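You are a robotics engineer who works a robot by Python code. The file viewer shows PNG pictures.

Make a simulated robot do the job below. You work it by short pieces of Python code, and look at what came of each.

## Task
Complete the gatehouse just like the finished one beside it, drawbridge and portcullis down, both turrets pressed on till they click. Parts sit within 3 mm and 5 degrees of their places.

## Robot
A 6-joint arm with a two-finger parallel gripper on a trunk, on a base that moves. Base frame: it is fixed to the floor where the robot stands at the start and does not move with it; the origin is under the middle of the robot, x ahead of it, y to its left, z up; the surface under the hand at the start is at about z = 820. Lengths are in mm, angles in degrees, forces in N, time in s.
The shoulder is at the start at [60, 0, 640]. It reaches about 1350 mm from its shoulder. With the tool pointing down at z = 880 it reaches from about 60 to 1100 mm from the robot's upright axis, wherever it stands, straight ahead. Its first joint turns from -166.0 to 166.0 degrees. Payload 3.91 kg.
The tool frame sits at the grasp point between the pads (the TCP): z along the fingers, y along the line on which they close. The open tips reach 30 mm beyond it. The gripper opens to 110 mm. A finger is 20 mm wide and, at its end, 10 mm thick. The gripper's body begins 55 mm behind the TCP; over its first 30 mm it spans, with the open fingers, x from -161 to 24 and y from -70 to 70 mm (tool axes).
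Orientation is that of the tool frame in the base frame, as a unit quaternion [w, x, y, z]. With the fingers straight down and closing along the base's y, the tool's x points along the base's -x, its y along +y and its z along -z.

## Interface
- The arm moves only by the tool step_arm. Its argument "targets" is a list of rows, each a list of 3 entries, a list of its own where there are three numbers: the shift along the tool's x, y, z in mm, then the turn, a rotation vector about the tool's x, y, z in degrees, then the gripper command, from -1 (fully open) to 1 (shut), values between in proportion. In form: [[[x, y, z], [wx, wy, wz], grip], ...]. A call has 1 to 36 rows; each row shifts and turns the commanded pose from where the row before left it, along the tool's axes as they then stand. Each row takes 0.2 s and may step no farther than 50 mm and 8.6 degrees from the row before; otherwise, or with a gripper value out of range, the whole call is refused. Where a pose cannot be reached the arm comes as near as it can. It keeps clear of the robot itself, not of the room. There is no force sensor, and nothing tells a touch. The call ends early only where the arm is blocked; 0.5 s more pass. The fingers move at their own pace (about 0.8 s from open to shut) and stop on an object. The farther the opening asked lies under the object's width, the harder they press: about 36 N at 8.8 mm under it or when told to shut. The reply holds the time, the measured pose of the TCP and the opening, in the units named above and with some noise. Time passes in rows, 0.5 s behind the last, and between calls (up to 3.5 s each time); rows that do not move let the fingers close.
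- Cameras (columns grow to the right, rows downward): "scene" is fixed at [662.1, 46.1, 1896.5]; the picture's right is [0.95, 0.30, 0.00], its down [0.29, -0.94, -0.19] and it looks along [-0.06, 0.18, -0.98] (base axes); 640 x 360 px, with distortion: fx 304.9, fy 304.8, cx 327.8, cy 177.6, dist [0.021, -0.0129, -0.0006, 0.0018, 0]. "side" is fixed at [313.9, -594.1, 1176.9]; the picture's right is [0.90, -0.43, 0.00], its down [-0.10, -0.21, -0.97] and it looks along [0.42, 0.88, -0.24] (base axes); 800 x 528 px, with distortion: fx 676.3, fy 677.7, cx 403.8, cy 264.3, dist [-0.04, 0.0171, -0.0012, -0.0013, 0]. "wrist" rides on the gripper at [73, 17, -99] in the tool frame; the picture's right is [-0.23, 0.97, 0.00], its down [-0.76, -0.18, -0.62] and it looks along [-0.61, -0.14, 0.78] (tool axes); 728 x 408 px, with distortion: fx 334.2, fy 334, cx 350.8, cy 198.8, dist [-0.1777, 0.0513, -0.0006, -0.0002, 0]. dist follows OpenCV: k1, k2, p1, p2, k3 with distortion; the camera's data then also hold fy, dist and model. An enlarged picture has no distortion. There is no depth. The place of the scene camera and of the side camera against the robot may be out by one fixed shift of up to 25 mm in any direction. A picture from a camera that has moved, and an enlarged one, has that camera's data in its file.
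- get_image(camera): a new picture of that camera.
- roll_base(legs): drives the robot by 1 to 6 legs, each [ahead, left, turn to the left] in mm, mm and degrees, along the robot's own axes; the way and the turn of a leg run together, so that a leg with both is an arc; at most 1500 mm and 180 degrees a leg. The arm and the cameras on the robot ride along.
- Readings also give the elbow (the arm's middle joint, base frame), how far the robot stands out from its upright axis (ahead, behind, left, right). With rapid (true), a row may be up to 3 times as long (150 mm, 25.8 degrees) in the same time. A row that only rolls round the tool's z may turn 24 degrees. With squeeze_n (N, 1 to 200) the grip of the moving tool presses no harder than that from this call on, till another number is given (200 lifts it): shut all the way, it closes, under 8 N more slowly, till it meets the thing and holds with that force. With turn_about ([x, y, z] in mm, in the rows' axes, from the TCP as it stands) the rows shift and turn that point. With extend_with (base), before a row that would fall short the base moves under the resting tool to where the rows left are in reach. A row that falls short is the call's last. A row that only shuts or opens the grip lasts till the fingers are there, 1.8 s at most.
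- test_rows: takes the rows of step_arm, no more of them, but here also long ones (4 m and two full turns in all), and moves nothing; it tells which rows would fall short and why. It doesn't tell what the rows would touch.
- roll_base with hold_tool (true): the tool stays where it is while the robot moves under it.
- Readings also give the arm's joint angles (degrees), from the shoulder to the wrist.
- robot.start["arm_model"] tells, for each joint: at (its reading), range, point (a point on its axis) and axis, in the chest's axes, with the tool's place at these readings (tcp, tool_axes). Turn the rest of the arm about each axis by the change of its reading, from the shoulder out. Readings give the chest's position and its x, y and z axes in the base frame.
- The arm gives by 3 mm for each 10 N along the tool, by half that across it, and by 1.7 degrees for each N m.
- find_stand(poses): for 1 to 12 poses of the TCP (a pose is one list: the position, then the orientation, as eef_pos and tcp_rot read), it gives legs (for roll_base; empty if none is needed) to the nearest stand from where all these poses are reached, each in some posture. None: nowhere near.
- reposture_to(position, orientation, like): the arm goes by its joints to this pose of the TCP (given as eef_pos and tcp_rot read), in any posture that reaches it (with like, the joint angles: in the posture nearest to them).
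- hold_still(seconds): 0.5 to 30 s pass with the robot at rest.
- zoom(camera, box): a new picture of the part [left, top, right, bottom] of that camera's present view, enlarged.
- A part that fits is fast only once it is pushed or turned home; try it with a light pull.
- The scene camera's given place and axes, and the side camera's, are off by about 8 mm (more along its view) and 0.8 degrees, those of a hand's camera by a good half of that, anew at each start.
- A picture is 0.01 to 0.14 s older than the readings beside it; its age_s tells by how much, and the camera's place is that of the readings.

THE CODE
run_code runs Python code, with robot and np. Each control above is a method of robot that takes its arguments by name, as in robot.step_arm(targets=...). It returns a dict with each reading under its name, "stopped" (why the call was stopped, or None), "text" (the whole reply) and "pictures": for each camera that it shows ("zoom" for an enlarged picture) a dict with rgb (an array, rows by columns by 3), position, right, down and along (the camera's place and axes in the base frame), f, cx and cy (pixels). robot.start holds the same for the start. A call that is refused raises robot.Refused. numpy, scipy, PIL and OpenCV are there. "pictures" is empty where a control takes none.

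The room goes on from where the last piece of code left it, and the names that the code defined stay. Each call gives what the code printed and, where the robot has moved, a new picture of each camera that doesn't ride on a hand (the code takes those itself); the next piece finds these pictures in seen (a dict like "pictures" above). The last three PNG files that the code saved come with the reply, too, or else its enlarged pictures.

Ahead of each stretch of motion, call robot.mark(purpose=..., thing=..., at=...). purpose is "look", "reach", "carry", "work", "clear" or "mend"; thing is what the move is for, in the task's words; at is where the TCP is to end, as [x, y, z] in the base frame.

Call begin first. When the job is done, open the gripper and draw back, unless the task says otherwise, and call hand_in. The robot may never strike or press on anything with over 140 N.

Request:
begin()

```text
The code runs in /workdir/runs/start0.
time: 0.0
eef_pos: [384.3, 437.3, 1108.4]
tcp_rot: [0.001, -0.001, 1.0, 0.0]
gripper_width: 109.7
joint angles: [-53.5, -4.6, 0.0, 90.9, -0.1, 93.6, 53.5]
elbow: [56.5, 0.7, 1234.7]
robot x, y, heading: [-0.4, -7.9, -0.1]
stands out: [548.0, 305.0, 508.0, 305.0]
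chest position: [61.4, 1.7, 640.1]
chest axes: [[1.0, 0.0, -0.0019], [0.0, 1.0, -0.0013], [0.0019, 0.0013, 1.0]]
at 0 s; pictures: scene, side
```

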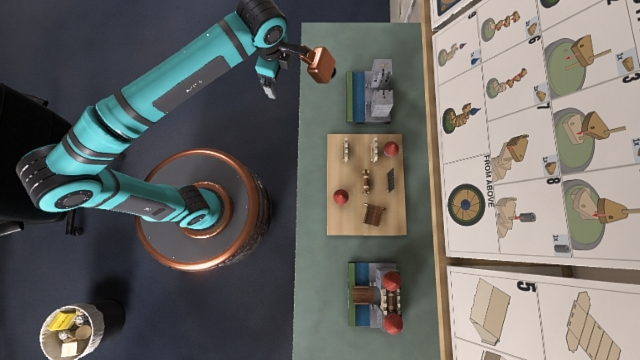

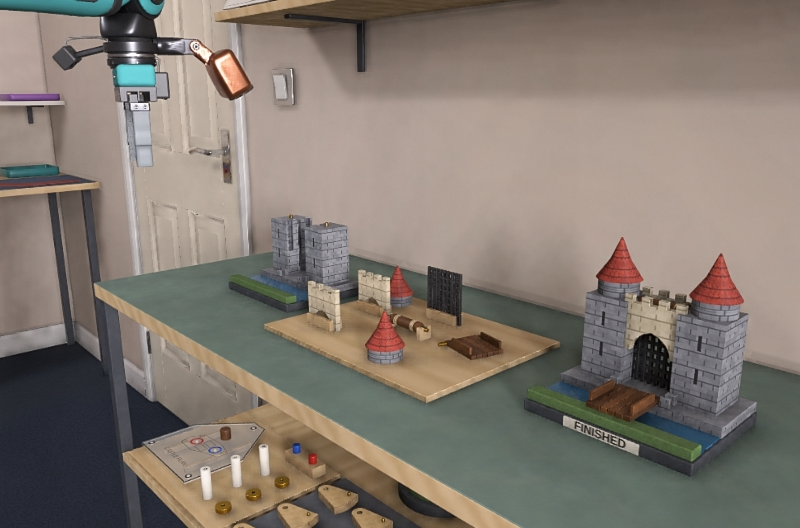

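```python
import numpy as np, cv2, json
from PIL import Image
print({k:(v if k!='pictures' else list(v)) for k,v in robot.start.items() if k not in('text',)})
for c,p in robot.start['pictures'].items():
    print(c,{k:v for k,v in p.items() if k!='rgb'})
def save(im,n): Image.fromarray(im).save(n)
Z={}
for n,c,b in [('s_fin','side',[510,220,780,490]),('s_tray','side',[260,240,570,410]),('s_unf','side',[215,195,375,325])]:
    r=robot.zoom(camera=c,box=b); p=r['pictures']['zoom']; Z[n]=p; print(p['rgb'].shape,{k:v for k,v in p.items() if k!='rgb'}); save(p['rgb'],n+'.png')
```

```text
{'stopped': None, 'time': 0.0, 'eef_pos': [384.3, 437.3, 1108.4], 'tcp_rot': [0.001, -0.001, 1.0, 0.0], 'gripper_width': 109.7, 'joint angles': [-53.5, -4.6, 0.0, 90.9, -0.1, 93.6, 53.5], 'elbow': [56.5, 0.7, 1234.7], 'robot x, y, heading': [-0.4, -7.9, -0.1], 'stands out': [548.0, 305.0, 508.0, 305.0], 'chest position': [61.4, 1.7, 640.1], 'chest axes': [[1.0, 0.0, -0.0019], [0.0, 1.0, -0.0013], [0.0019, 0.0013, 1.0]], 'pictures': ['scene', 'wrist', 'side'], 'arm_model': {'at': [-53.55, -4.58, 0.0, 90.9, -0.06, 93.59, 53.54], 'range': [[-164.0, 164.0], [-84.0, 118.0], [0.0, 0.0], [2.0, 147.0], [-164.0, 164.0], [-115.0, 115.0], [-172.0, 172.0]], 'point': [[-1.0, -0.7, -149.4], [-1.2, -0.9, 0.6], [-10.0, -12.5, 177.9], [-3.1, -2.6, 595.2], [98.8, 135.5, 653.0], [319.4, 434.1, 677.6], [319.7, 434.2, 607.7]], 'axis': [[0.0019, 0.0013, -1.0], [-0.8043, 0.5942, -0.0008], [0.0, 0.0, 0.0], [-0.8043, 0.5942, -0.0008], [0.5928, 0.8026, 0.0663], [-0.8043, 0.5942, -0.0018], [0.0036, 0.0019, -1.0]], 'slides': [False, False, False, False, False, False, False], 'tcp': [320.2, 434.5, 472.7], 'tool_axes': [[-1.0, -0.0001, -0.0036], [-0.0001, 1.0, 0.0019], [0.0036, 0.0019, -1.0]]}}
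scene {'position': array([ 662.1,   46.1, 1896.5]), 'right': array([0.9546, 0.2978, 0.    ]), 'down': array([ 0.2923, -0.9369, -0.1916]), 'along': array([-0.0571,  0.1829, -0.9815]), 'f': 304.9, 'cx': 327.8, 'cy': 177.6, 'fy': 304.8, 'dist': array([ 0.021 , -0.0129, -0.0006,  0.0018,  0.    ]), 'model': 'radial', 'age_s': 0.045}
wrist {'position': array([ 311.7,  454.9, 1207.6]), 'right': array([0.2263, 0.9741, 0.0011]), 'down': array([ 0.7615, -0.1776,  0.6233]), 'along': array([ 0.6074, -0.1403, -0.7819]), 'f': 334.2, 'cx': 350.8, 'cy': 198.8, 'fy': 334.0, 'dist': array([-0.1777,  0.0513, -0.0006, -0.0002,  0.    ]), 'model': 'radial', 'age_s': 0.044}
side {'position': array([ 313.9, -594.1, 1176.9]), 'right': array([ 0.9026, -0.4305,  0.    ]), 'down': array([-0.1021, -0.2141, -0.9715]), 'along': array([ 0.4182,  0.8768, -0.2372]), 'f': 676.3, 'cx': 403.8, 'cy': 264.3, 'fy': 677.7, 'dist': array([-0.04  ,  0.0171, -0.0012, -0.0013,  0.    ]), 'model': 'radial', 'age_s': 0.051}
(525, 800, 3) {'position': array([ 313.9, -594.1, 1176.9]), 'right': array([ 0.9026, -0.4305,  0.    ]), 'down': array([-0.1021, -0.2141, -0.9715]), 'along': array([ 0.4182,  0.8768, -0.2372]), 'f': 1296.2, 'cx': 8.9, 'cy': 85.2, 'age_s': 0.051}
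(525, 800, 3) {'position': array([ 313.9, -594.1, 1176.9]), 'right': array([ 0.9026, -0.4305,  0.    ]), 'down': array([-0.1021, -0.2141, -0.9715]), 'along': array([ 0.4182,  0.8768, -0.2372]), 'f': 1737.5, 'cx': 370.4, 'cy': 105.6, 'age_s': 0.051}
(525, 800, 3) {'position': array([ 313.9, -594.1, 1176.9]), 'right': array([ 0.9026, -0.4305,  0.    ]), 'down': array([-0.1021, -0.2141, -0.9715]), 'along': array([ 0.4182,  0.8768, -0.2372]), 'f': 2728.1, 'cx': 839.6, 'cy': 279.3, 'age_s': 0.051}
at 0 s; pictures: s_fin.png, s_tray.png, s_unf.png
```

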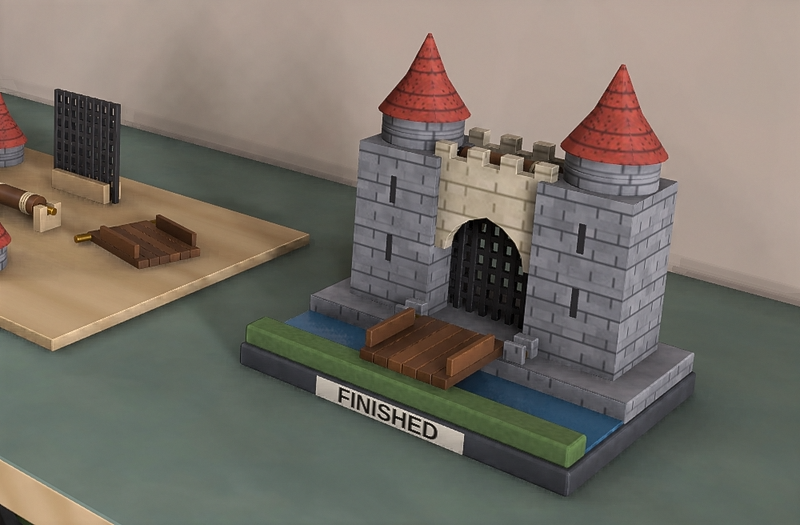

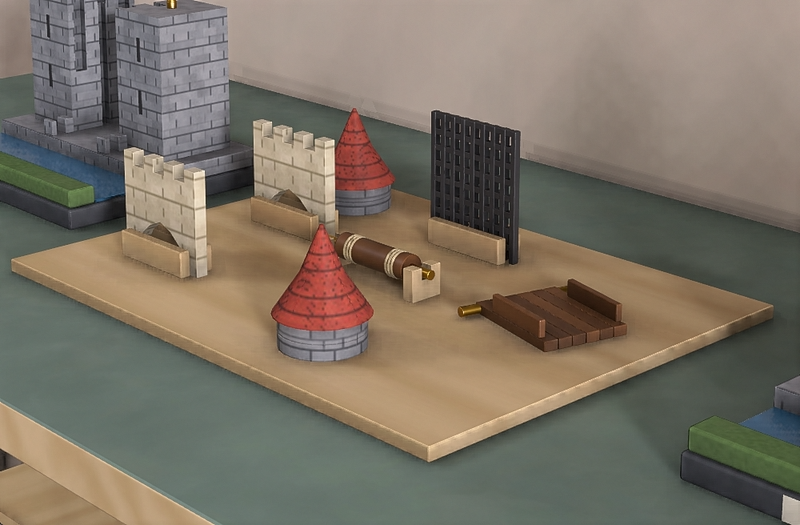

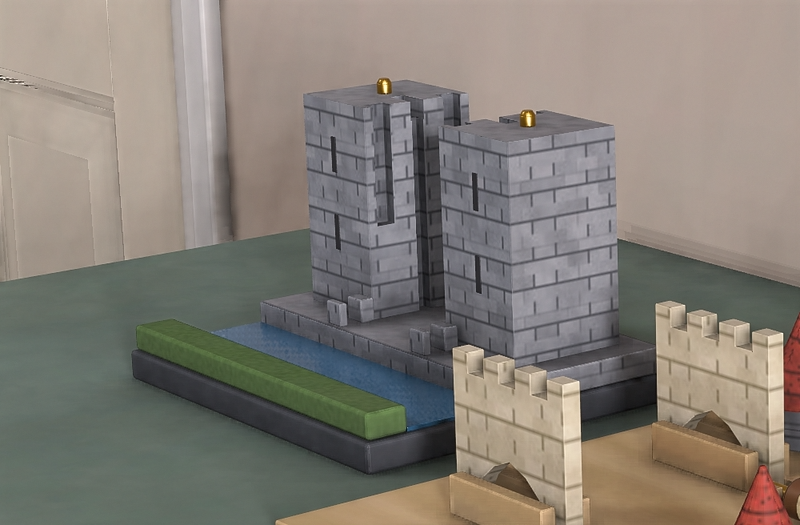

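```python
for n,c,b in [('c_fin','scene',[322,255,432,340]),('c_tray','scene',[310,130,425,240]),('c_unf','scene',[320,52,430,132])]:
    r=robot.zoom(camera=c,box=b); p=r['pictures']['zoom']; Z[n]=p; print(p['rgb'].shape,{k:v for k,v in p.items() if k!='rgb'}); save(p['rgb'],n+'.png')
```

```text
(358, 640, 3) {'position': array([ 662.1,   46.1, 1896.5]), 'right': array([0.9546, 0.2978, 0.    ]), 'down': array([ 0.2923, -0.9369, -0.1916]), 'along': array([-0.0571,  0.1829, -0.9815]), 'f': 1290.0, 'cx': 113.1, 'cy': -326.3, 'age_s': 0.045}
(358, 640, 3) {'position': array([ 662.1,   46.1, 1896.5]), 'right': array([0.9546, 0.2978, 0.    ]), 'down': array([ 0.2923, -0.9369, -0.1916]), 'along': array([-0.0571,  0.1829, -0.9815]), 'f': 993.6, 'cx': 191.2, 'cy': 154.9, 'age_s': 0.045}
(358, 640, 3) {'position': array([ 662.1,   46.1, 1896.5]), 'right': array([0.9546, 0.2978, 0.    ]), 'down': array([ 0.2923, -0.9369, -0.1916]), 'along': array([-0.0571,  0.1829, -0.9815]), 'f': 1370.1, 'cx': 108.9, 'cy': 562.4, 'age_s': 0.045}
at 0 s; pictures: c_fin.png, c_tray.png, c_unf.png
```

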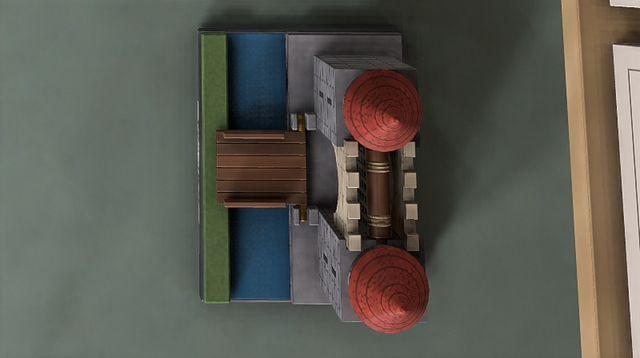

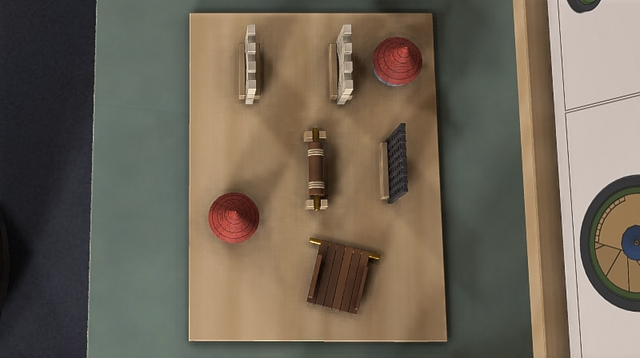

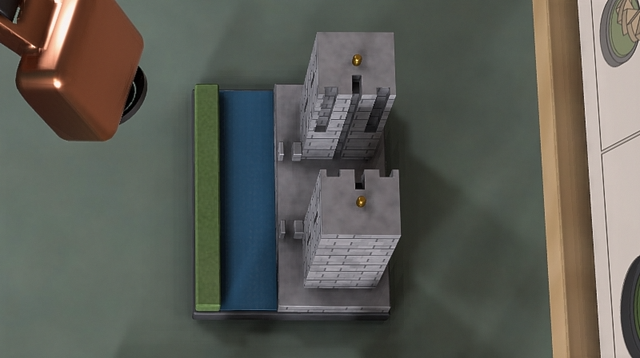

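```python
def zoom(n,c,b,up=1.5):
    r=robot.zoom(camera=c,box=b); p=r['pictures']['zoom']; Z[n]=p; print(n,p['rgb'].shape,p['f'],p['cx'],p['cy'])
    im=p['rgb']
    if up!=1: im=cv2.resize(im,None,fx=up,fy=up,interpolation=cv2.INTER_CUBIC)
    save(im,n+'.png'); return p
zoom('c_unf2','scene',[318,62,424,122],2)
zoom('c_fin2','scene',[322,268,428,328],2)
zoom('s_unf2','side',[245,205,378,293],1.5)
```

```text
c_unf2 (358, 640, 3) 1825.5 62.6 690.0
c_fin2 (358, 640, 3) 1825.5 39.3 -539.5
s_unf2 (525, 800, 3) 4037.0 951.3 353.2
at 0 s; pictures: c_unf2.png, c_fin2.png, s_unf2.png
```

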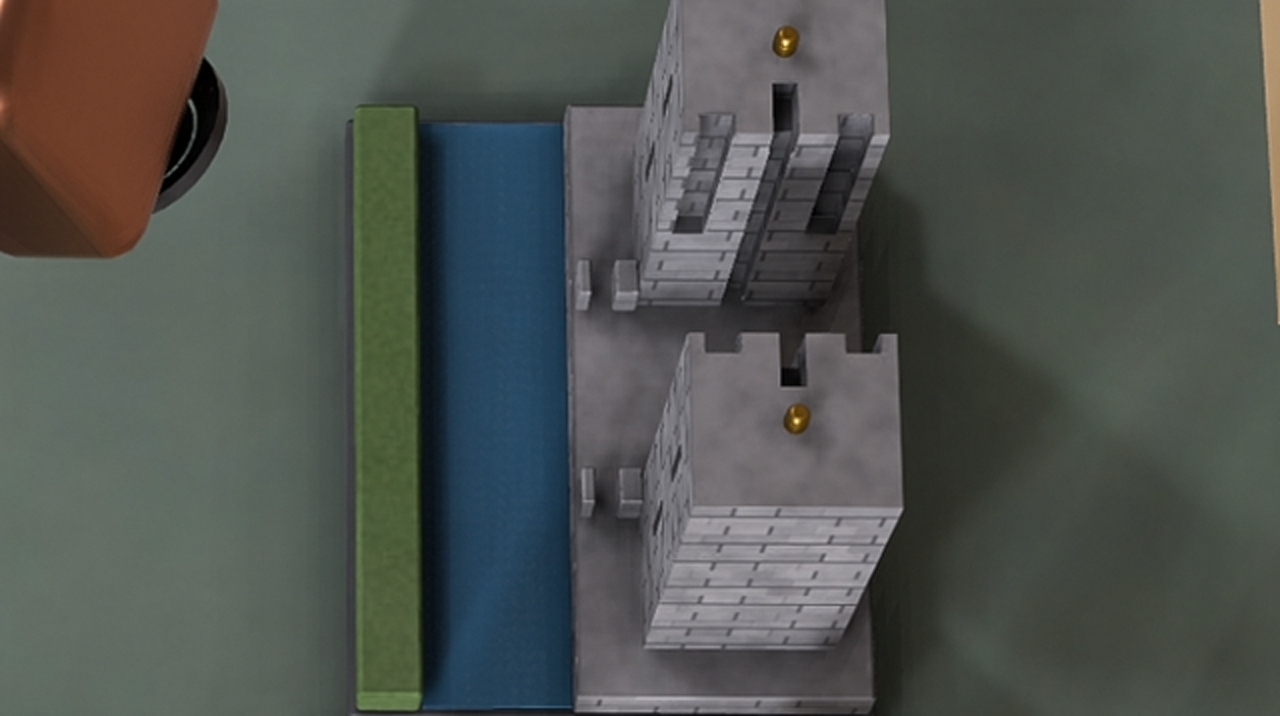

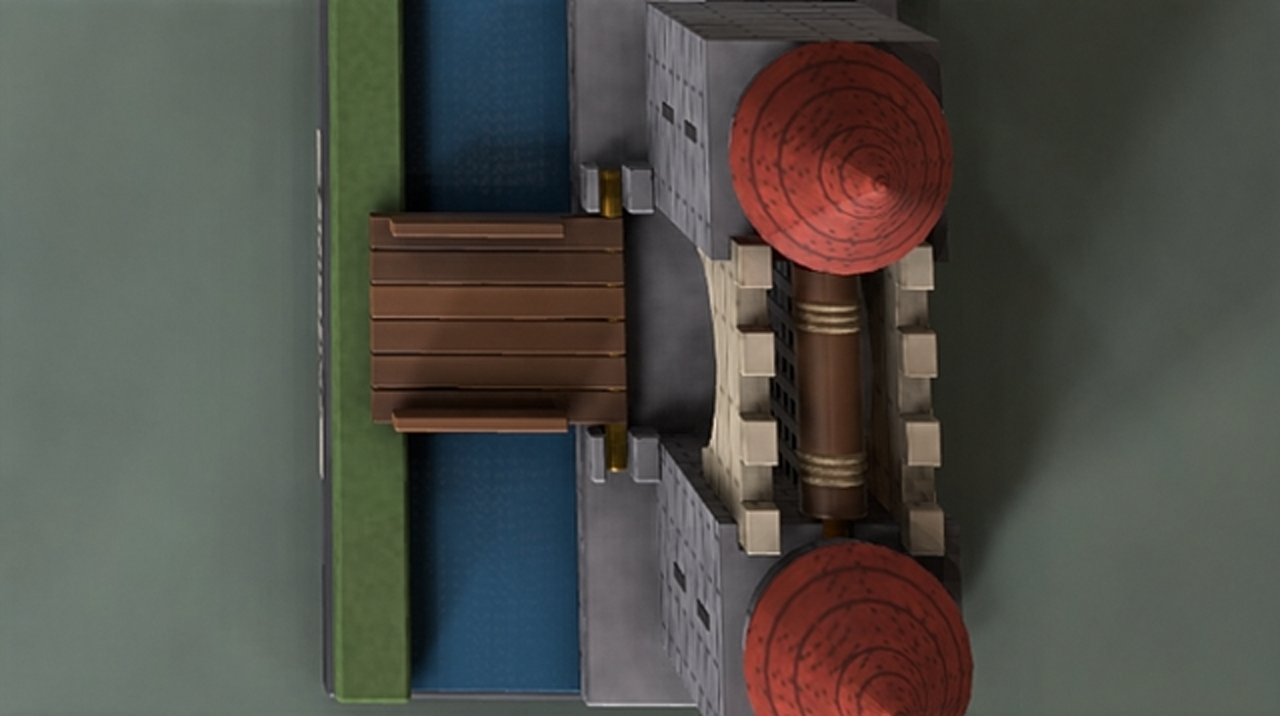

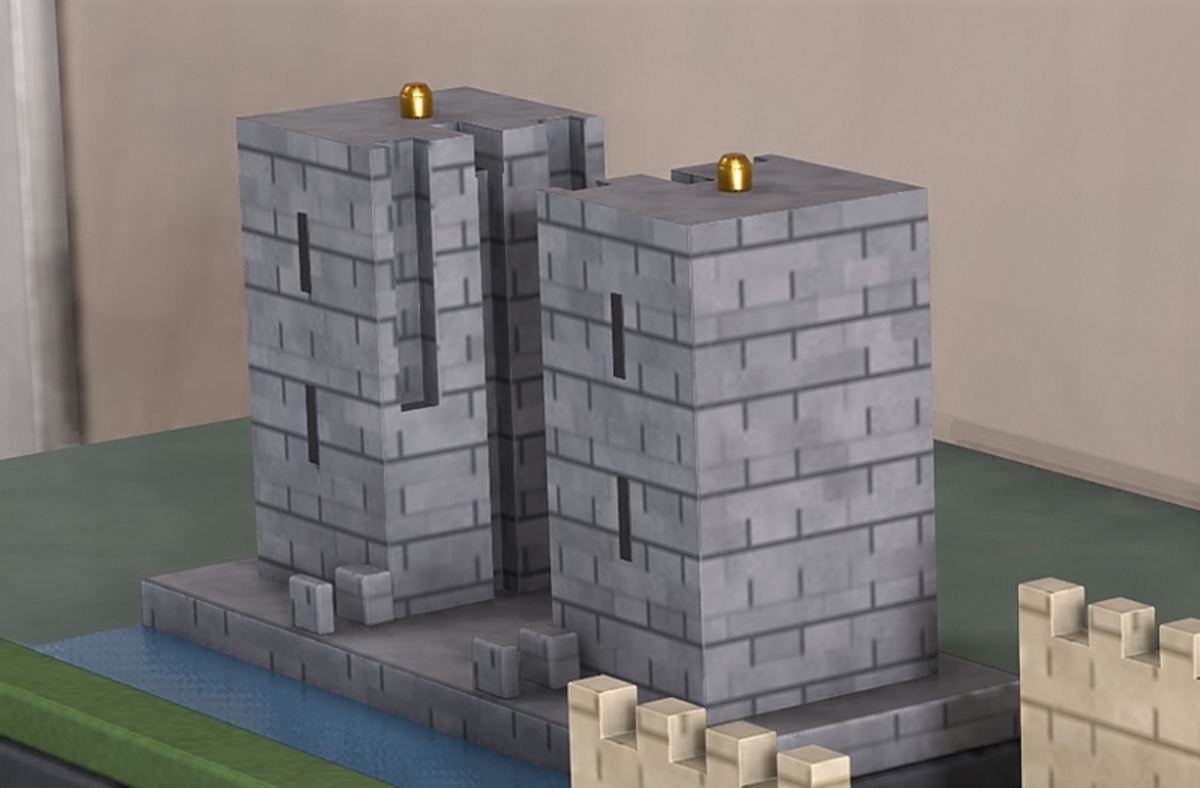

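```python
zoom('s_fin2','side',[590,265,723,353],1.5)
zoom('s_fin3','side',[570,345,703,433],1.5)
zoom('s_tr1','side',[290,255,423,343],1.5)
```

```text
s_fin2 (525, 800, 3) 3984.2 -1101.6 -3.9
s_fin3 (525, 800, 3) 3962.6 -976.2 -474.1
s_tr1 (525, 800, 3) 4037.0 682.5 55.1
at 0 s; pictures: s_fin2.png, s_fin3.png, s_tr1.png
```

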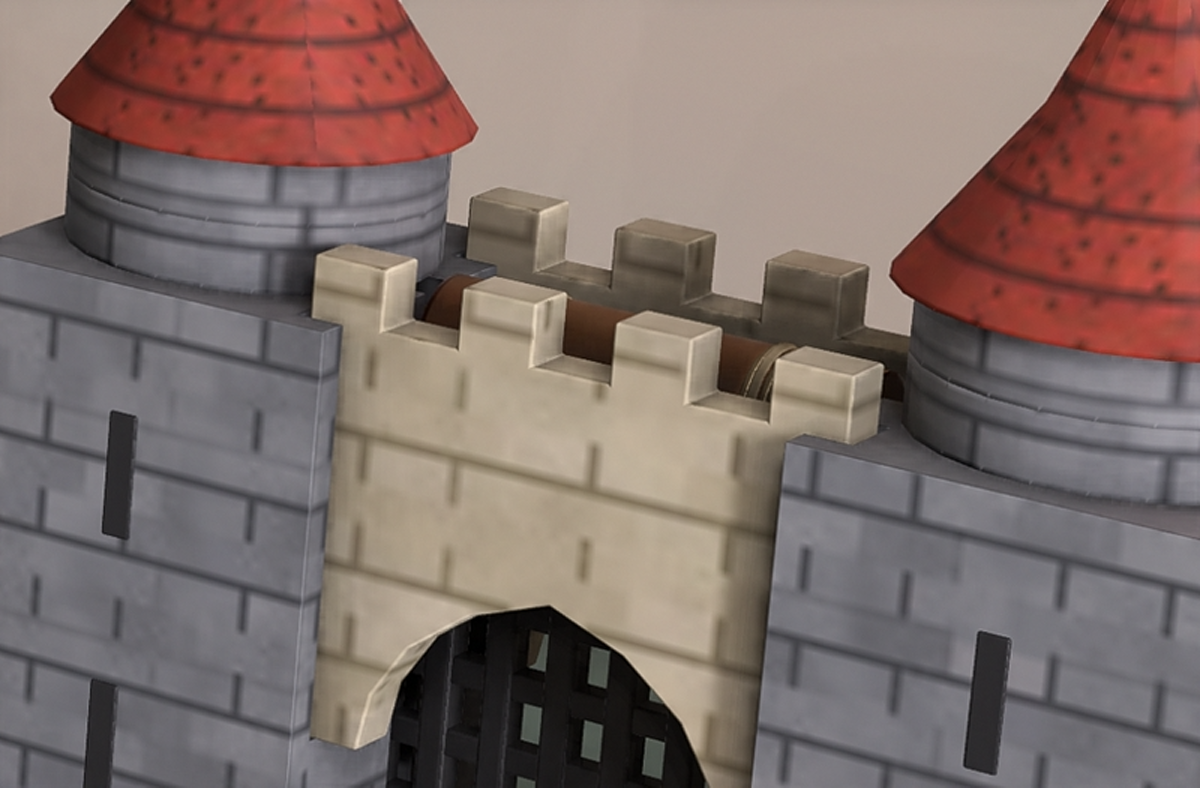

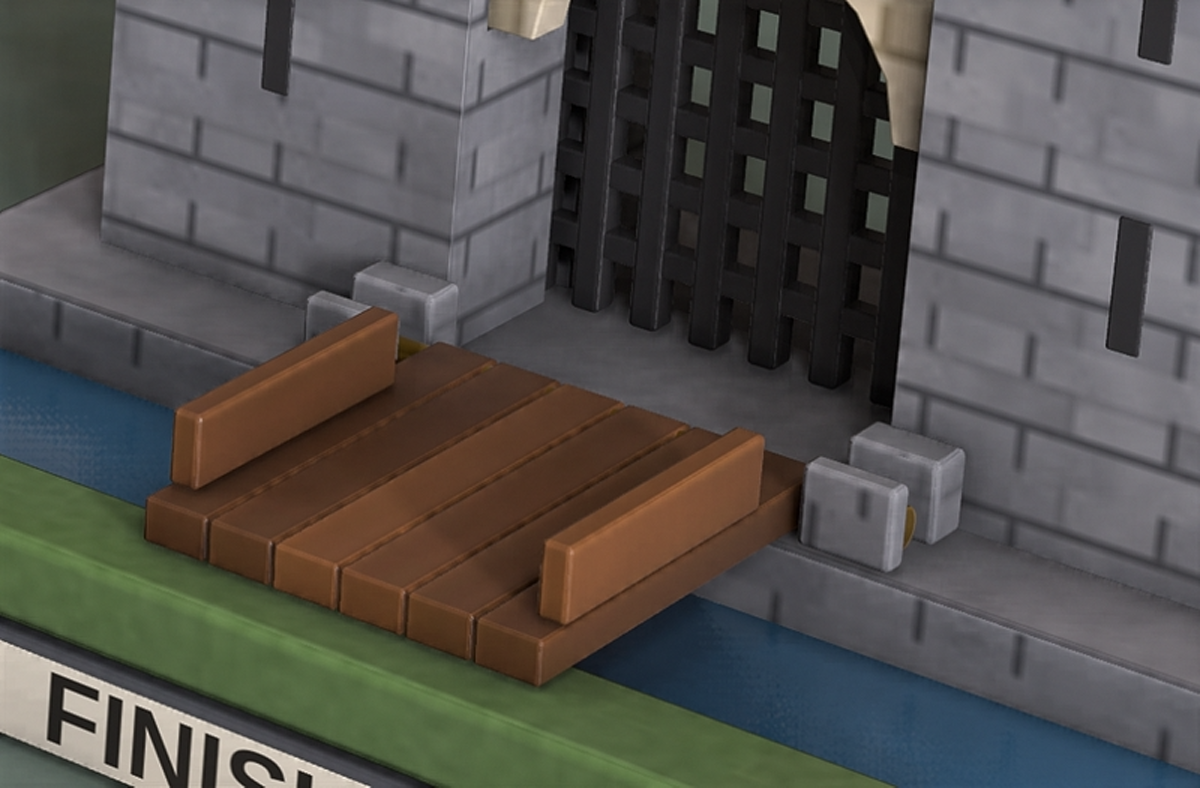

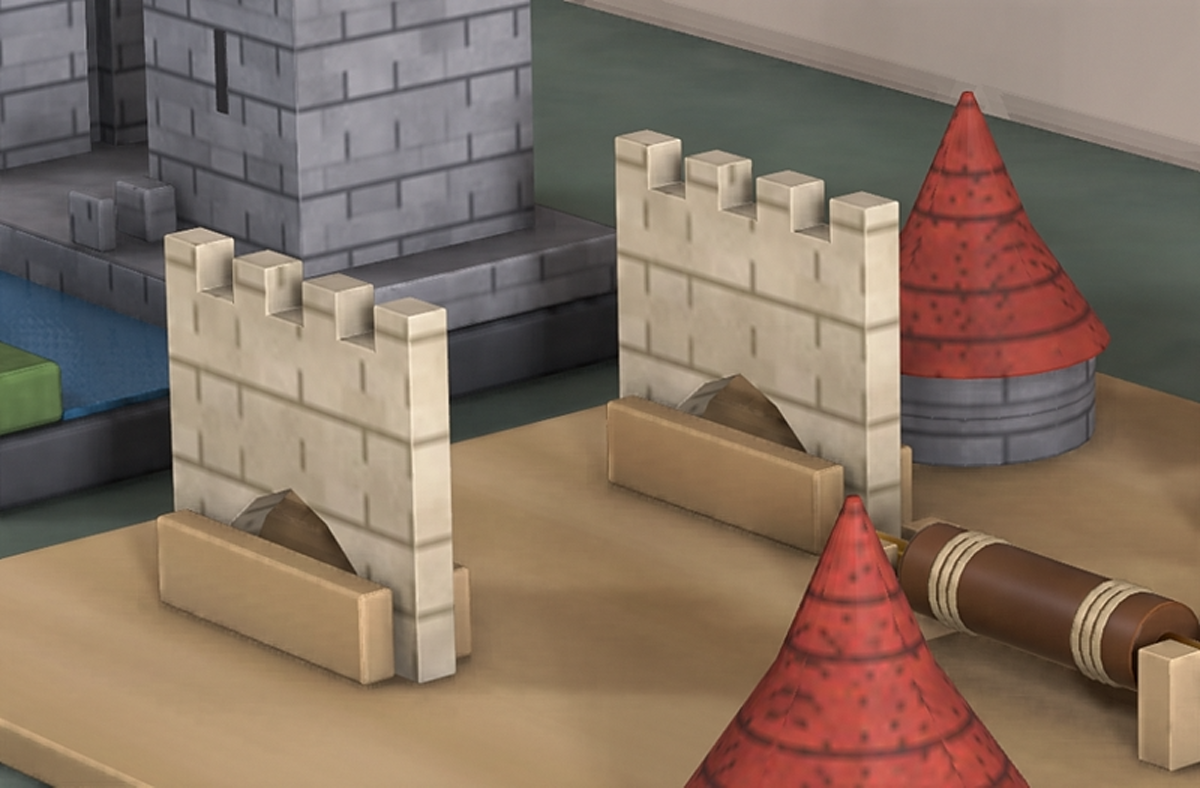

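```python
zoom('s_tr2','side',[380,258,513,346],1.5)
zoom('s_tr3','side',[380,296,513,384],1.5)
zoom('c_tr1','scene',[312,130,418,190],2)
```

```text
s_tr2 (525, 800, 3) 4033.2 144.4 37.3
s_tr3 (525, 800, 3) 4021.9 144.9 -188.1
c_tr1 (358, 640, 3) 1823.0 98.2 284.2
at 0 s; pictures: s_tr2.png, s_tr3.png, c_tr1.png
```

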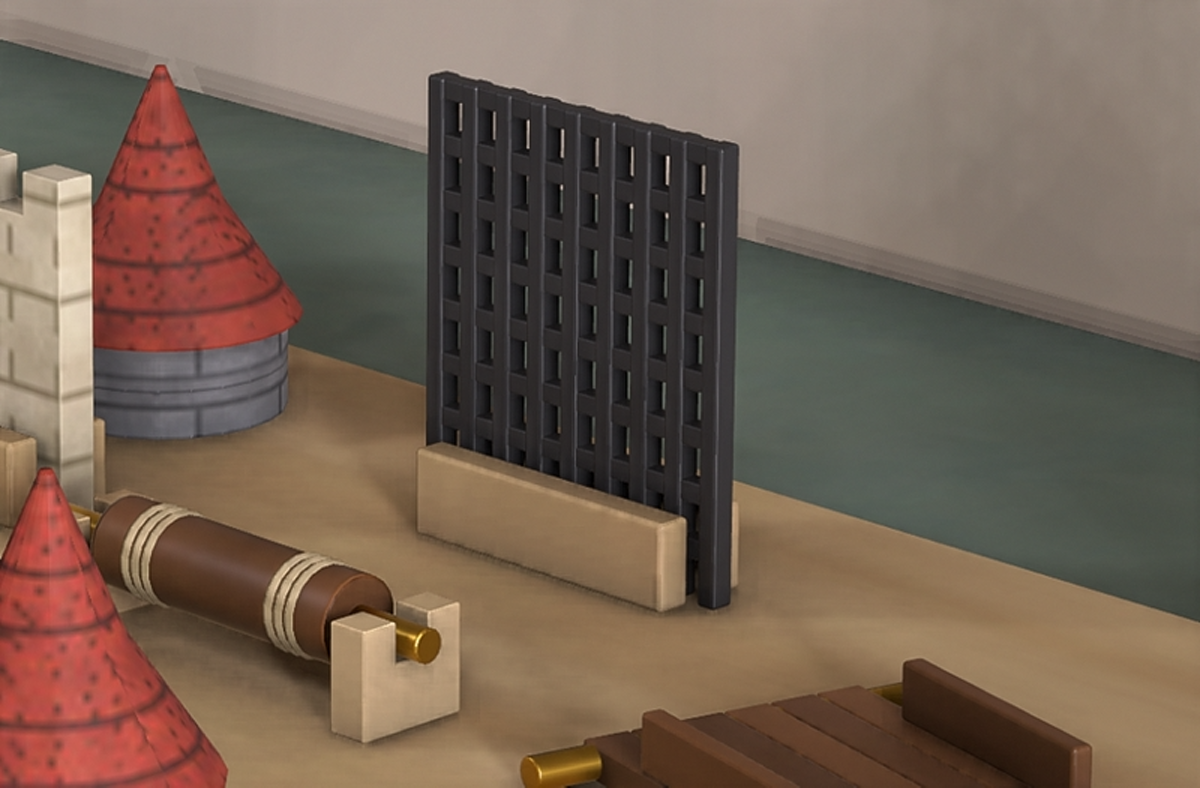

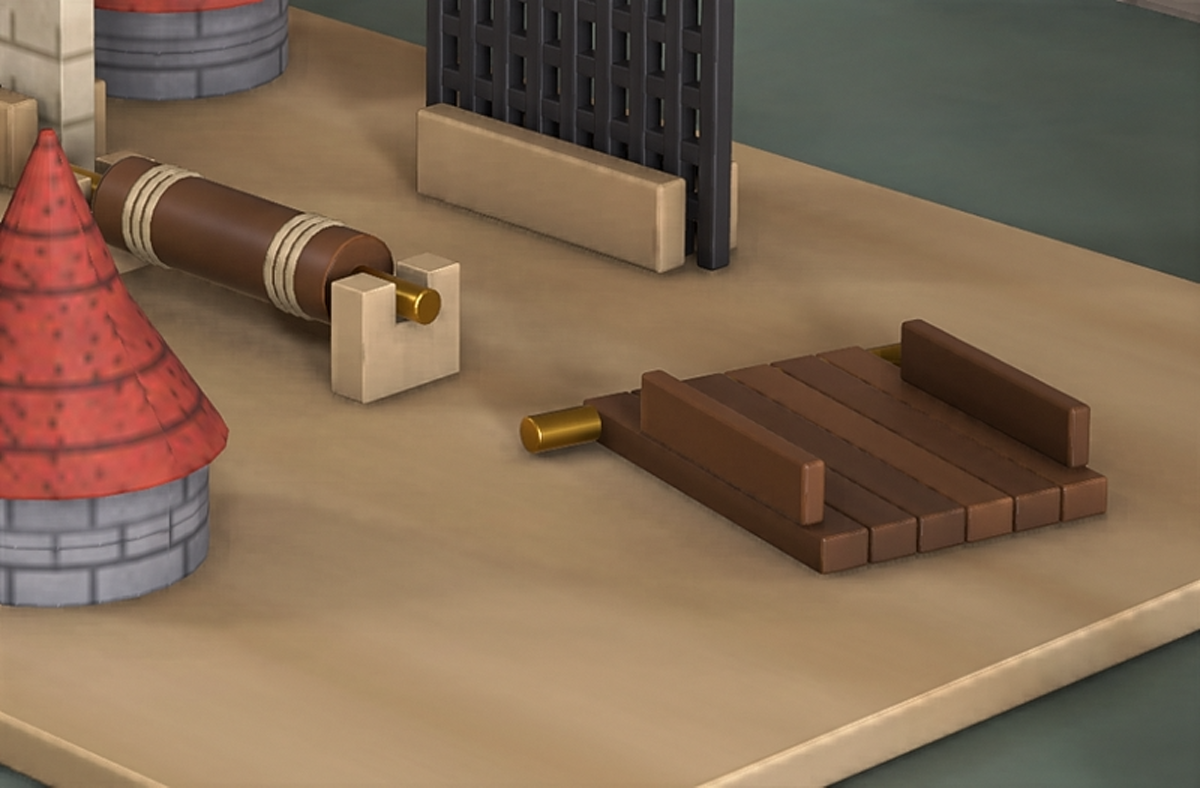

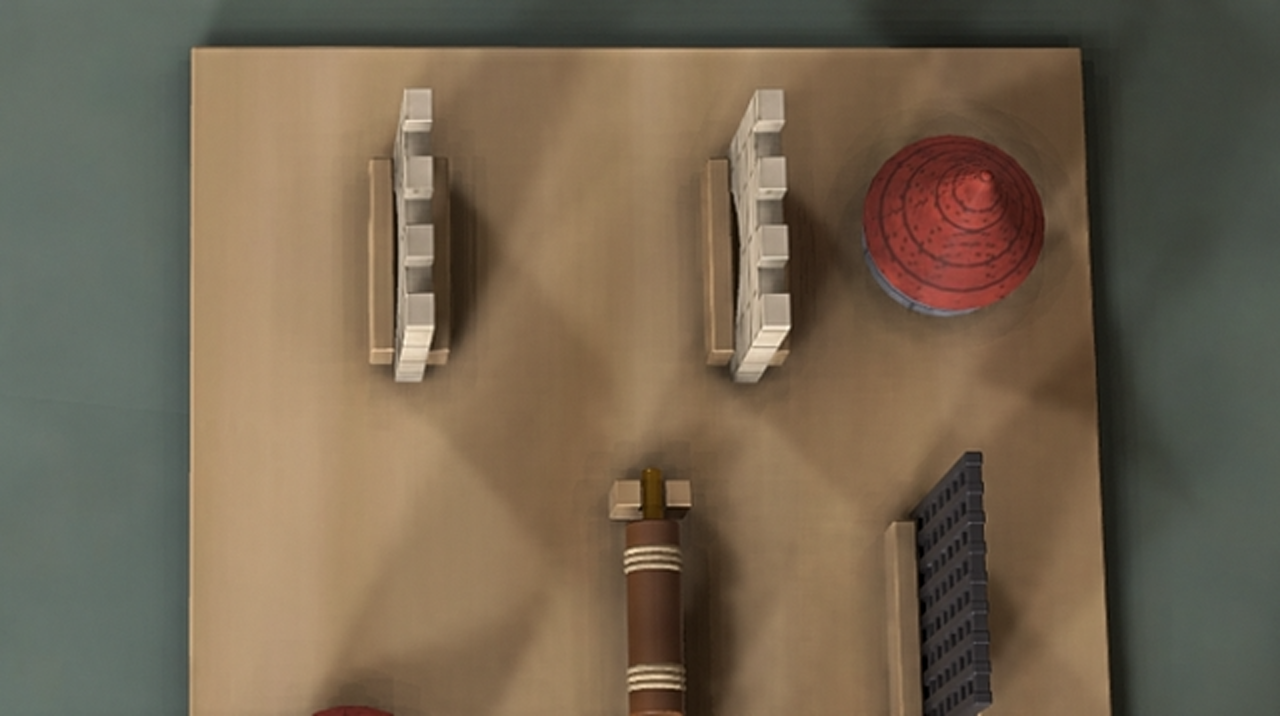

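```python
zoom('c_tr2','scene',[312,177,418,237],2)
zoom('c_unf3','scene',[318,50,424,110],2)
r=robot.get_image(camera='wrist'); p=r['pictures']['wrist']; Z['w0']=p; save(cv2.resize(p['rgb'],None,fx=2,fy=2,interpolation=cv2.INTER_CUBIC),'w0.png')
print(r['text'])
```

```text
c_tr2 (358, 640, 3) 1823.0 98.5 3.3
c_unf3 (358, 640, 3) 1825.5 62.9 761.2
taken
at 0 s; pictures: c_tr2.png, c_unf3.png, w0.png
```

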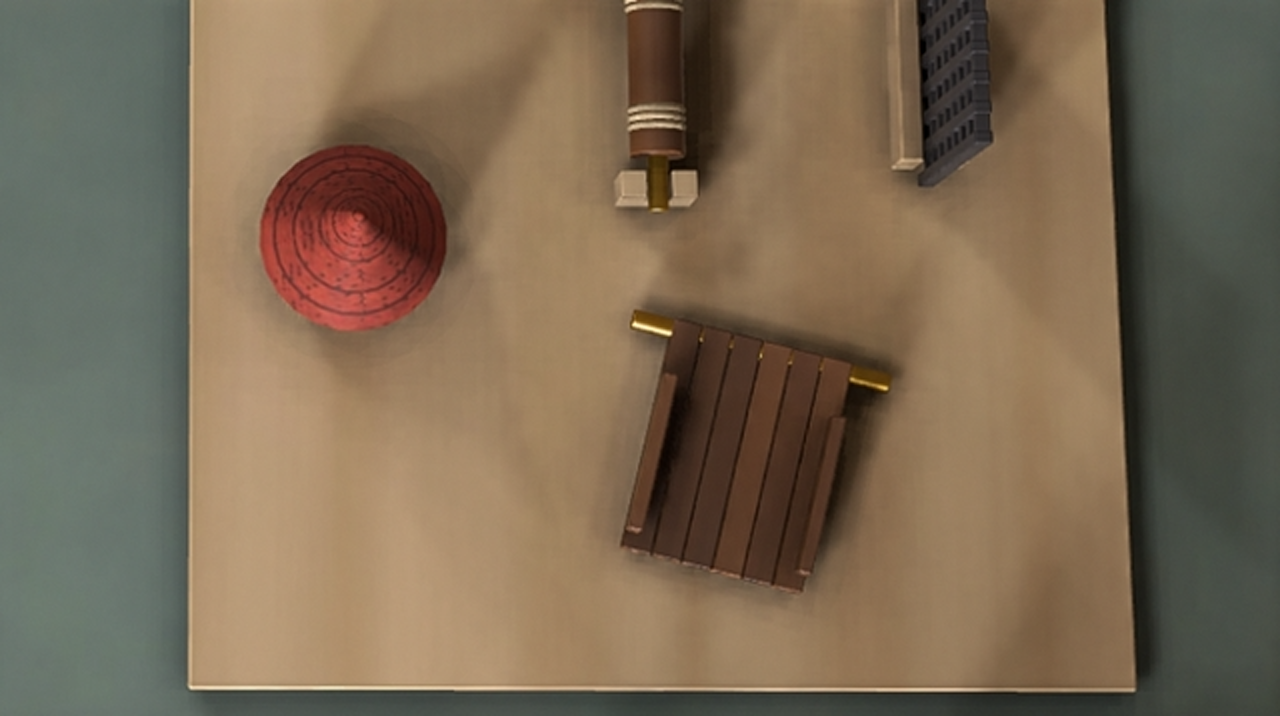

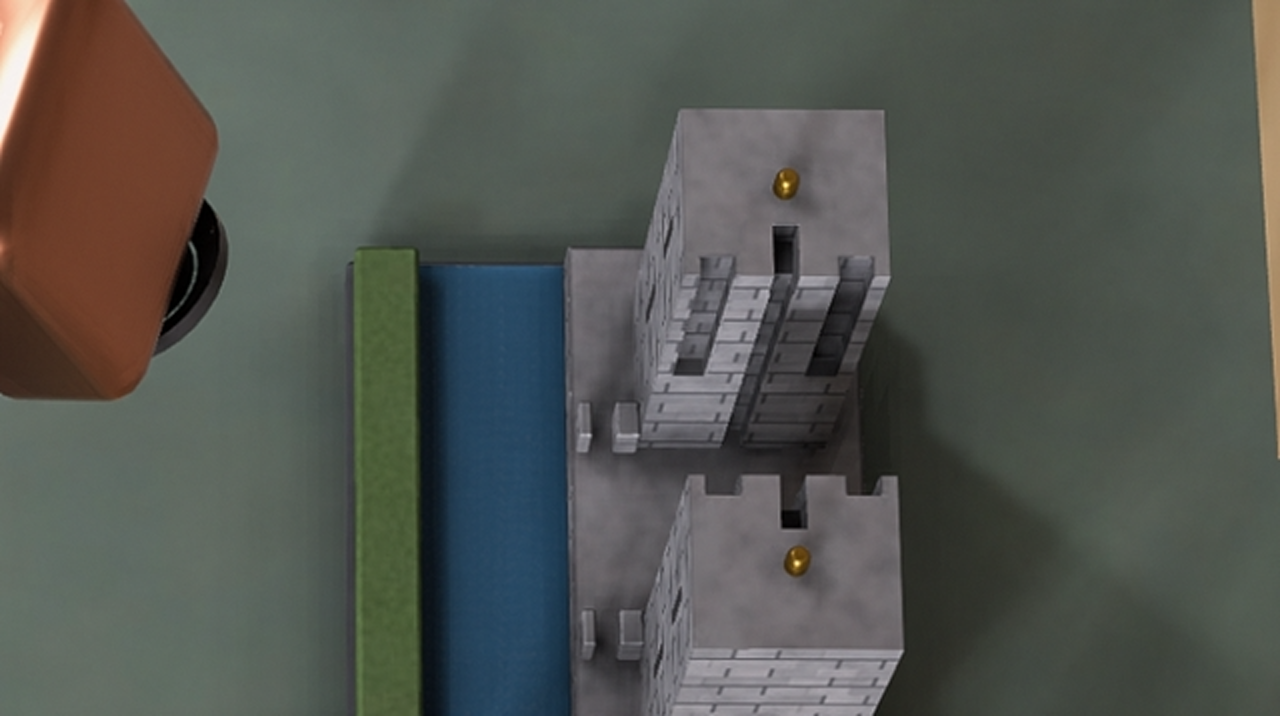

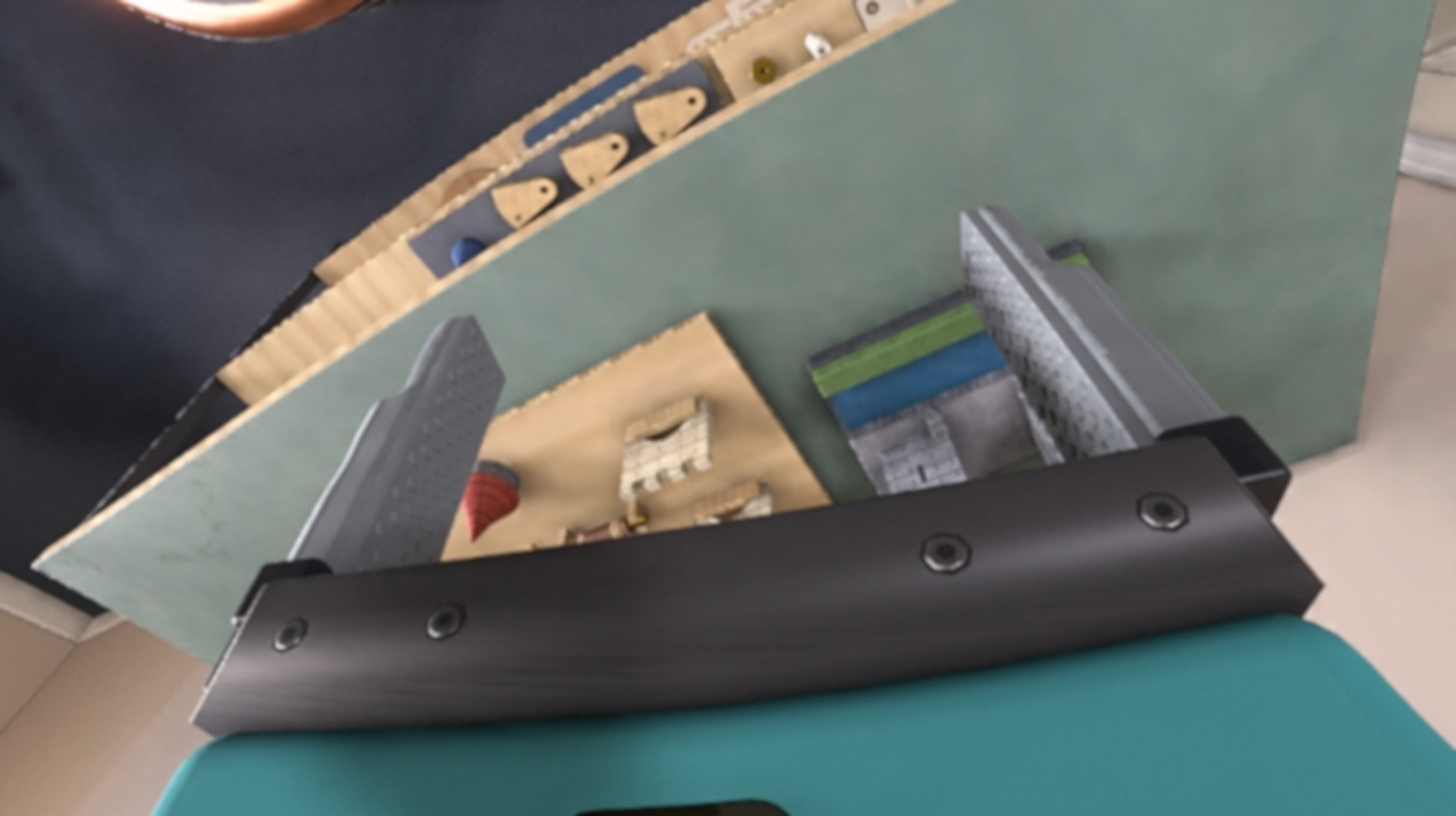

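```python
zoom('s_grip','side',[30,0,290,172],1.5)
zoom('s_grip2','side',[75,85,208,173],1.5)
zoom('c_grip','scene',[235,20,345,110],2)
```

```text
s_grip (525, 800, 3) 2032.8 1139.2 801.6
s_grip2 (525, 800, 3) 3988.3 1955.8 1063.1
c_grip (358, 640, 3) 1223.2 471.4 628.9
at 0 s; pictures: s_grip.png, s_grip2.png, c_grip.png
```

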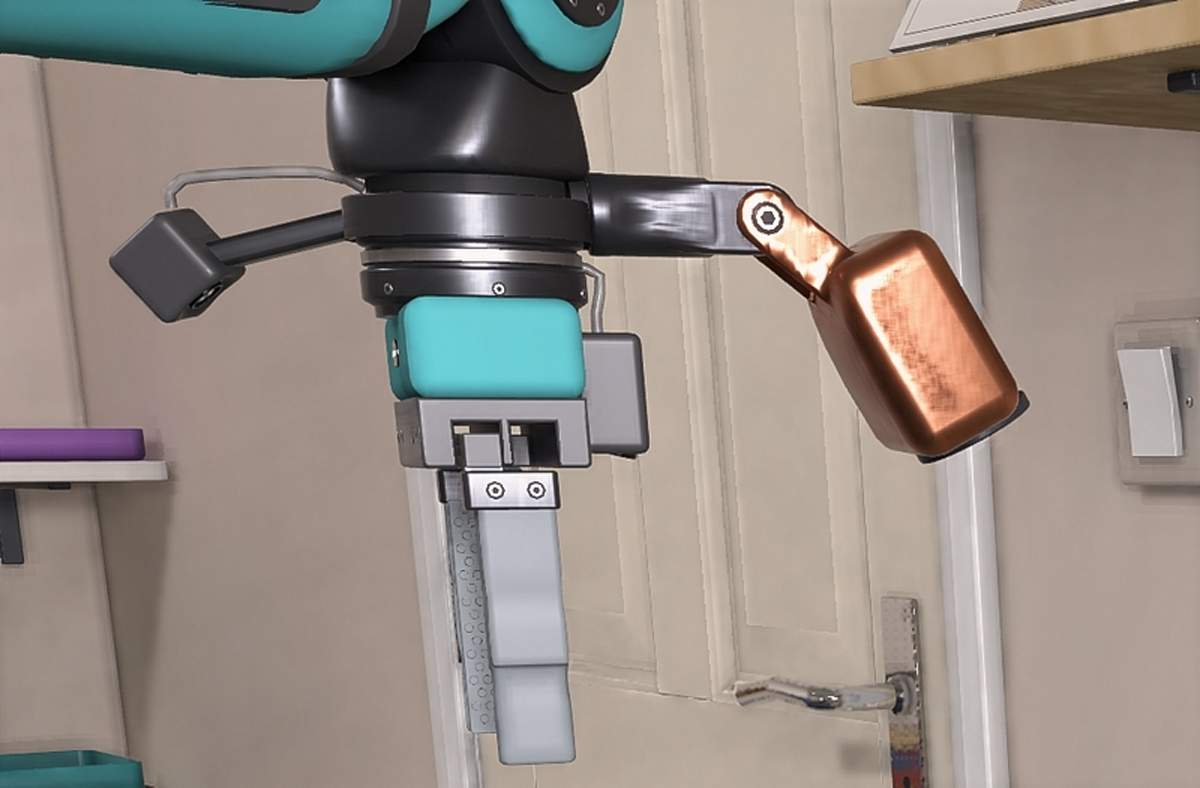

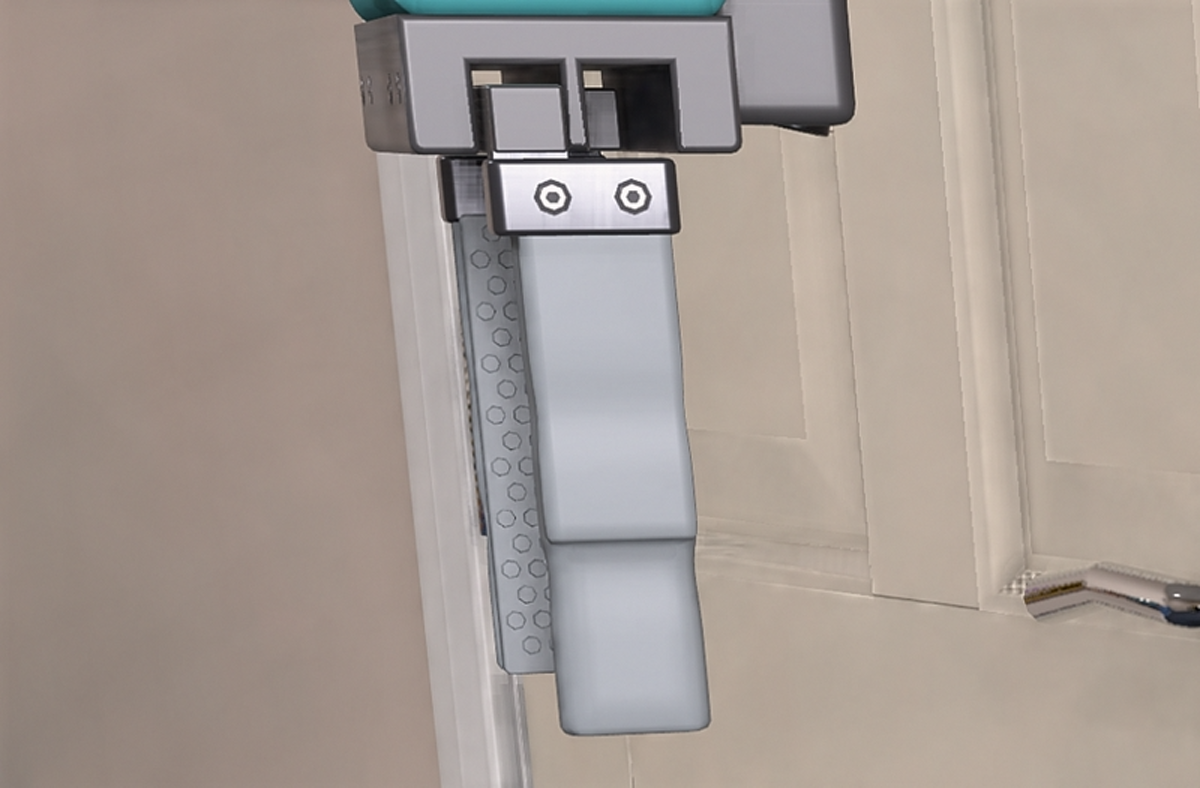

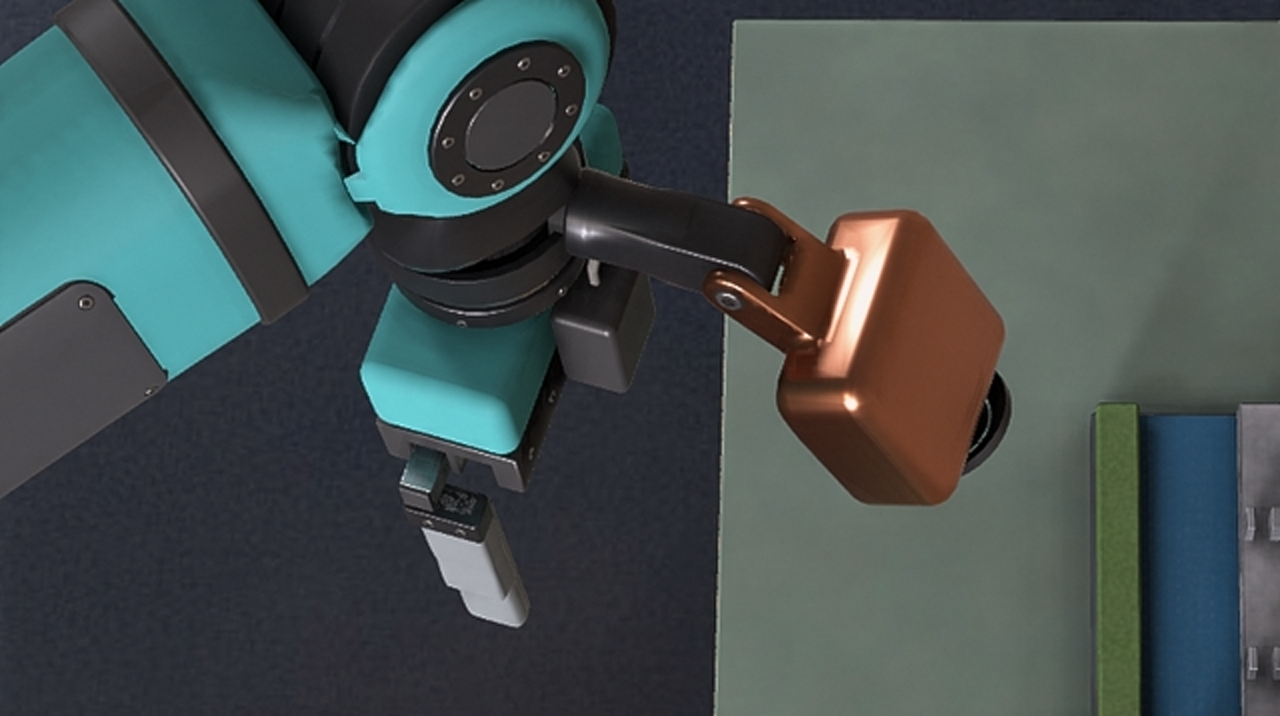

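```python
zoom('w0_a','wrist',[385,110,565,255],1.6)
zoom('w0_b','wrist',[220,145,430,280],1.6)
zoom('w0_c','wrist',[180,60,620,306],1.6)
```

```text
w0_a (409, 728, 3) 863.1 17.1 250.5
w0_b (409, 728, 3) 974.8 444.2 162.0
w0_c (409, 728, 3) 482.9 273.1 230.9
at 0 s; pictures: w0_a.png, w0_b.png, w0_c.png
```

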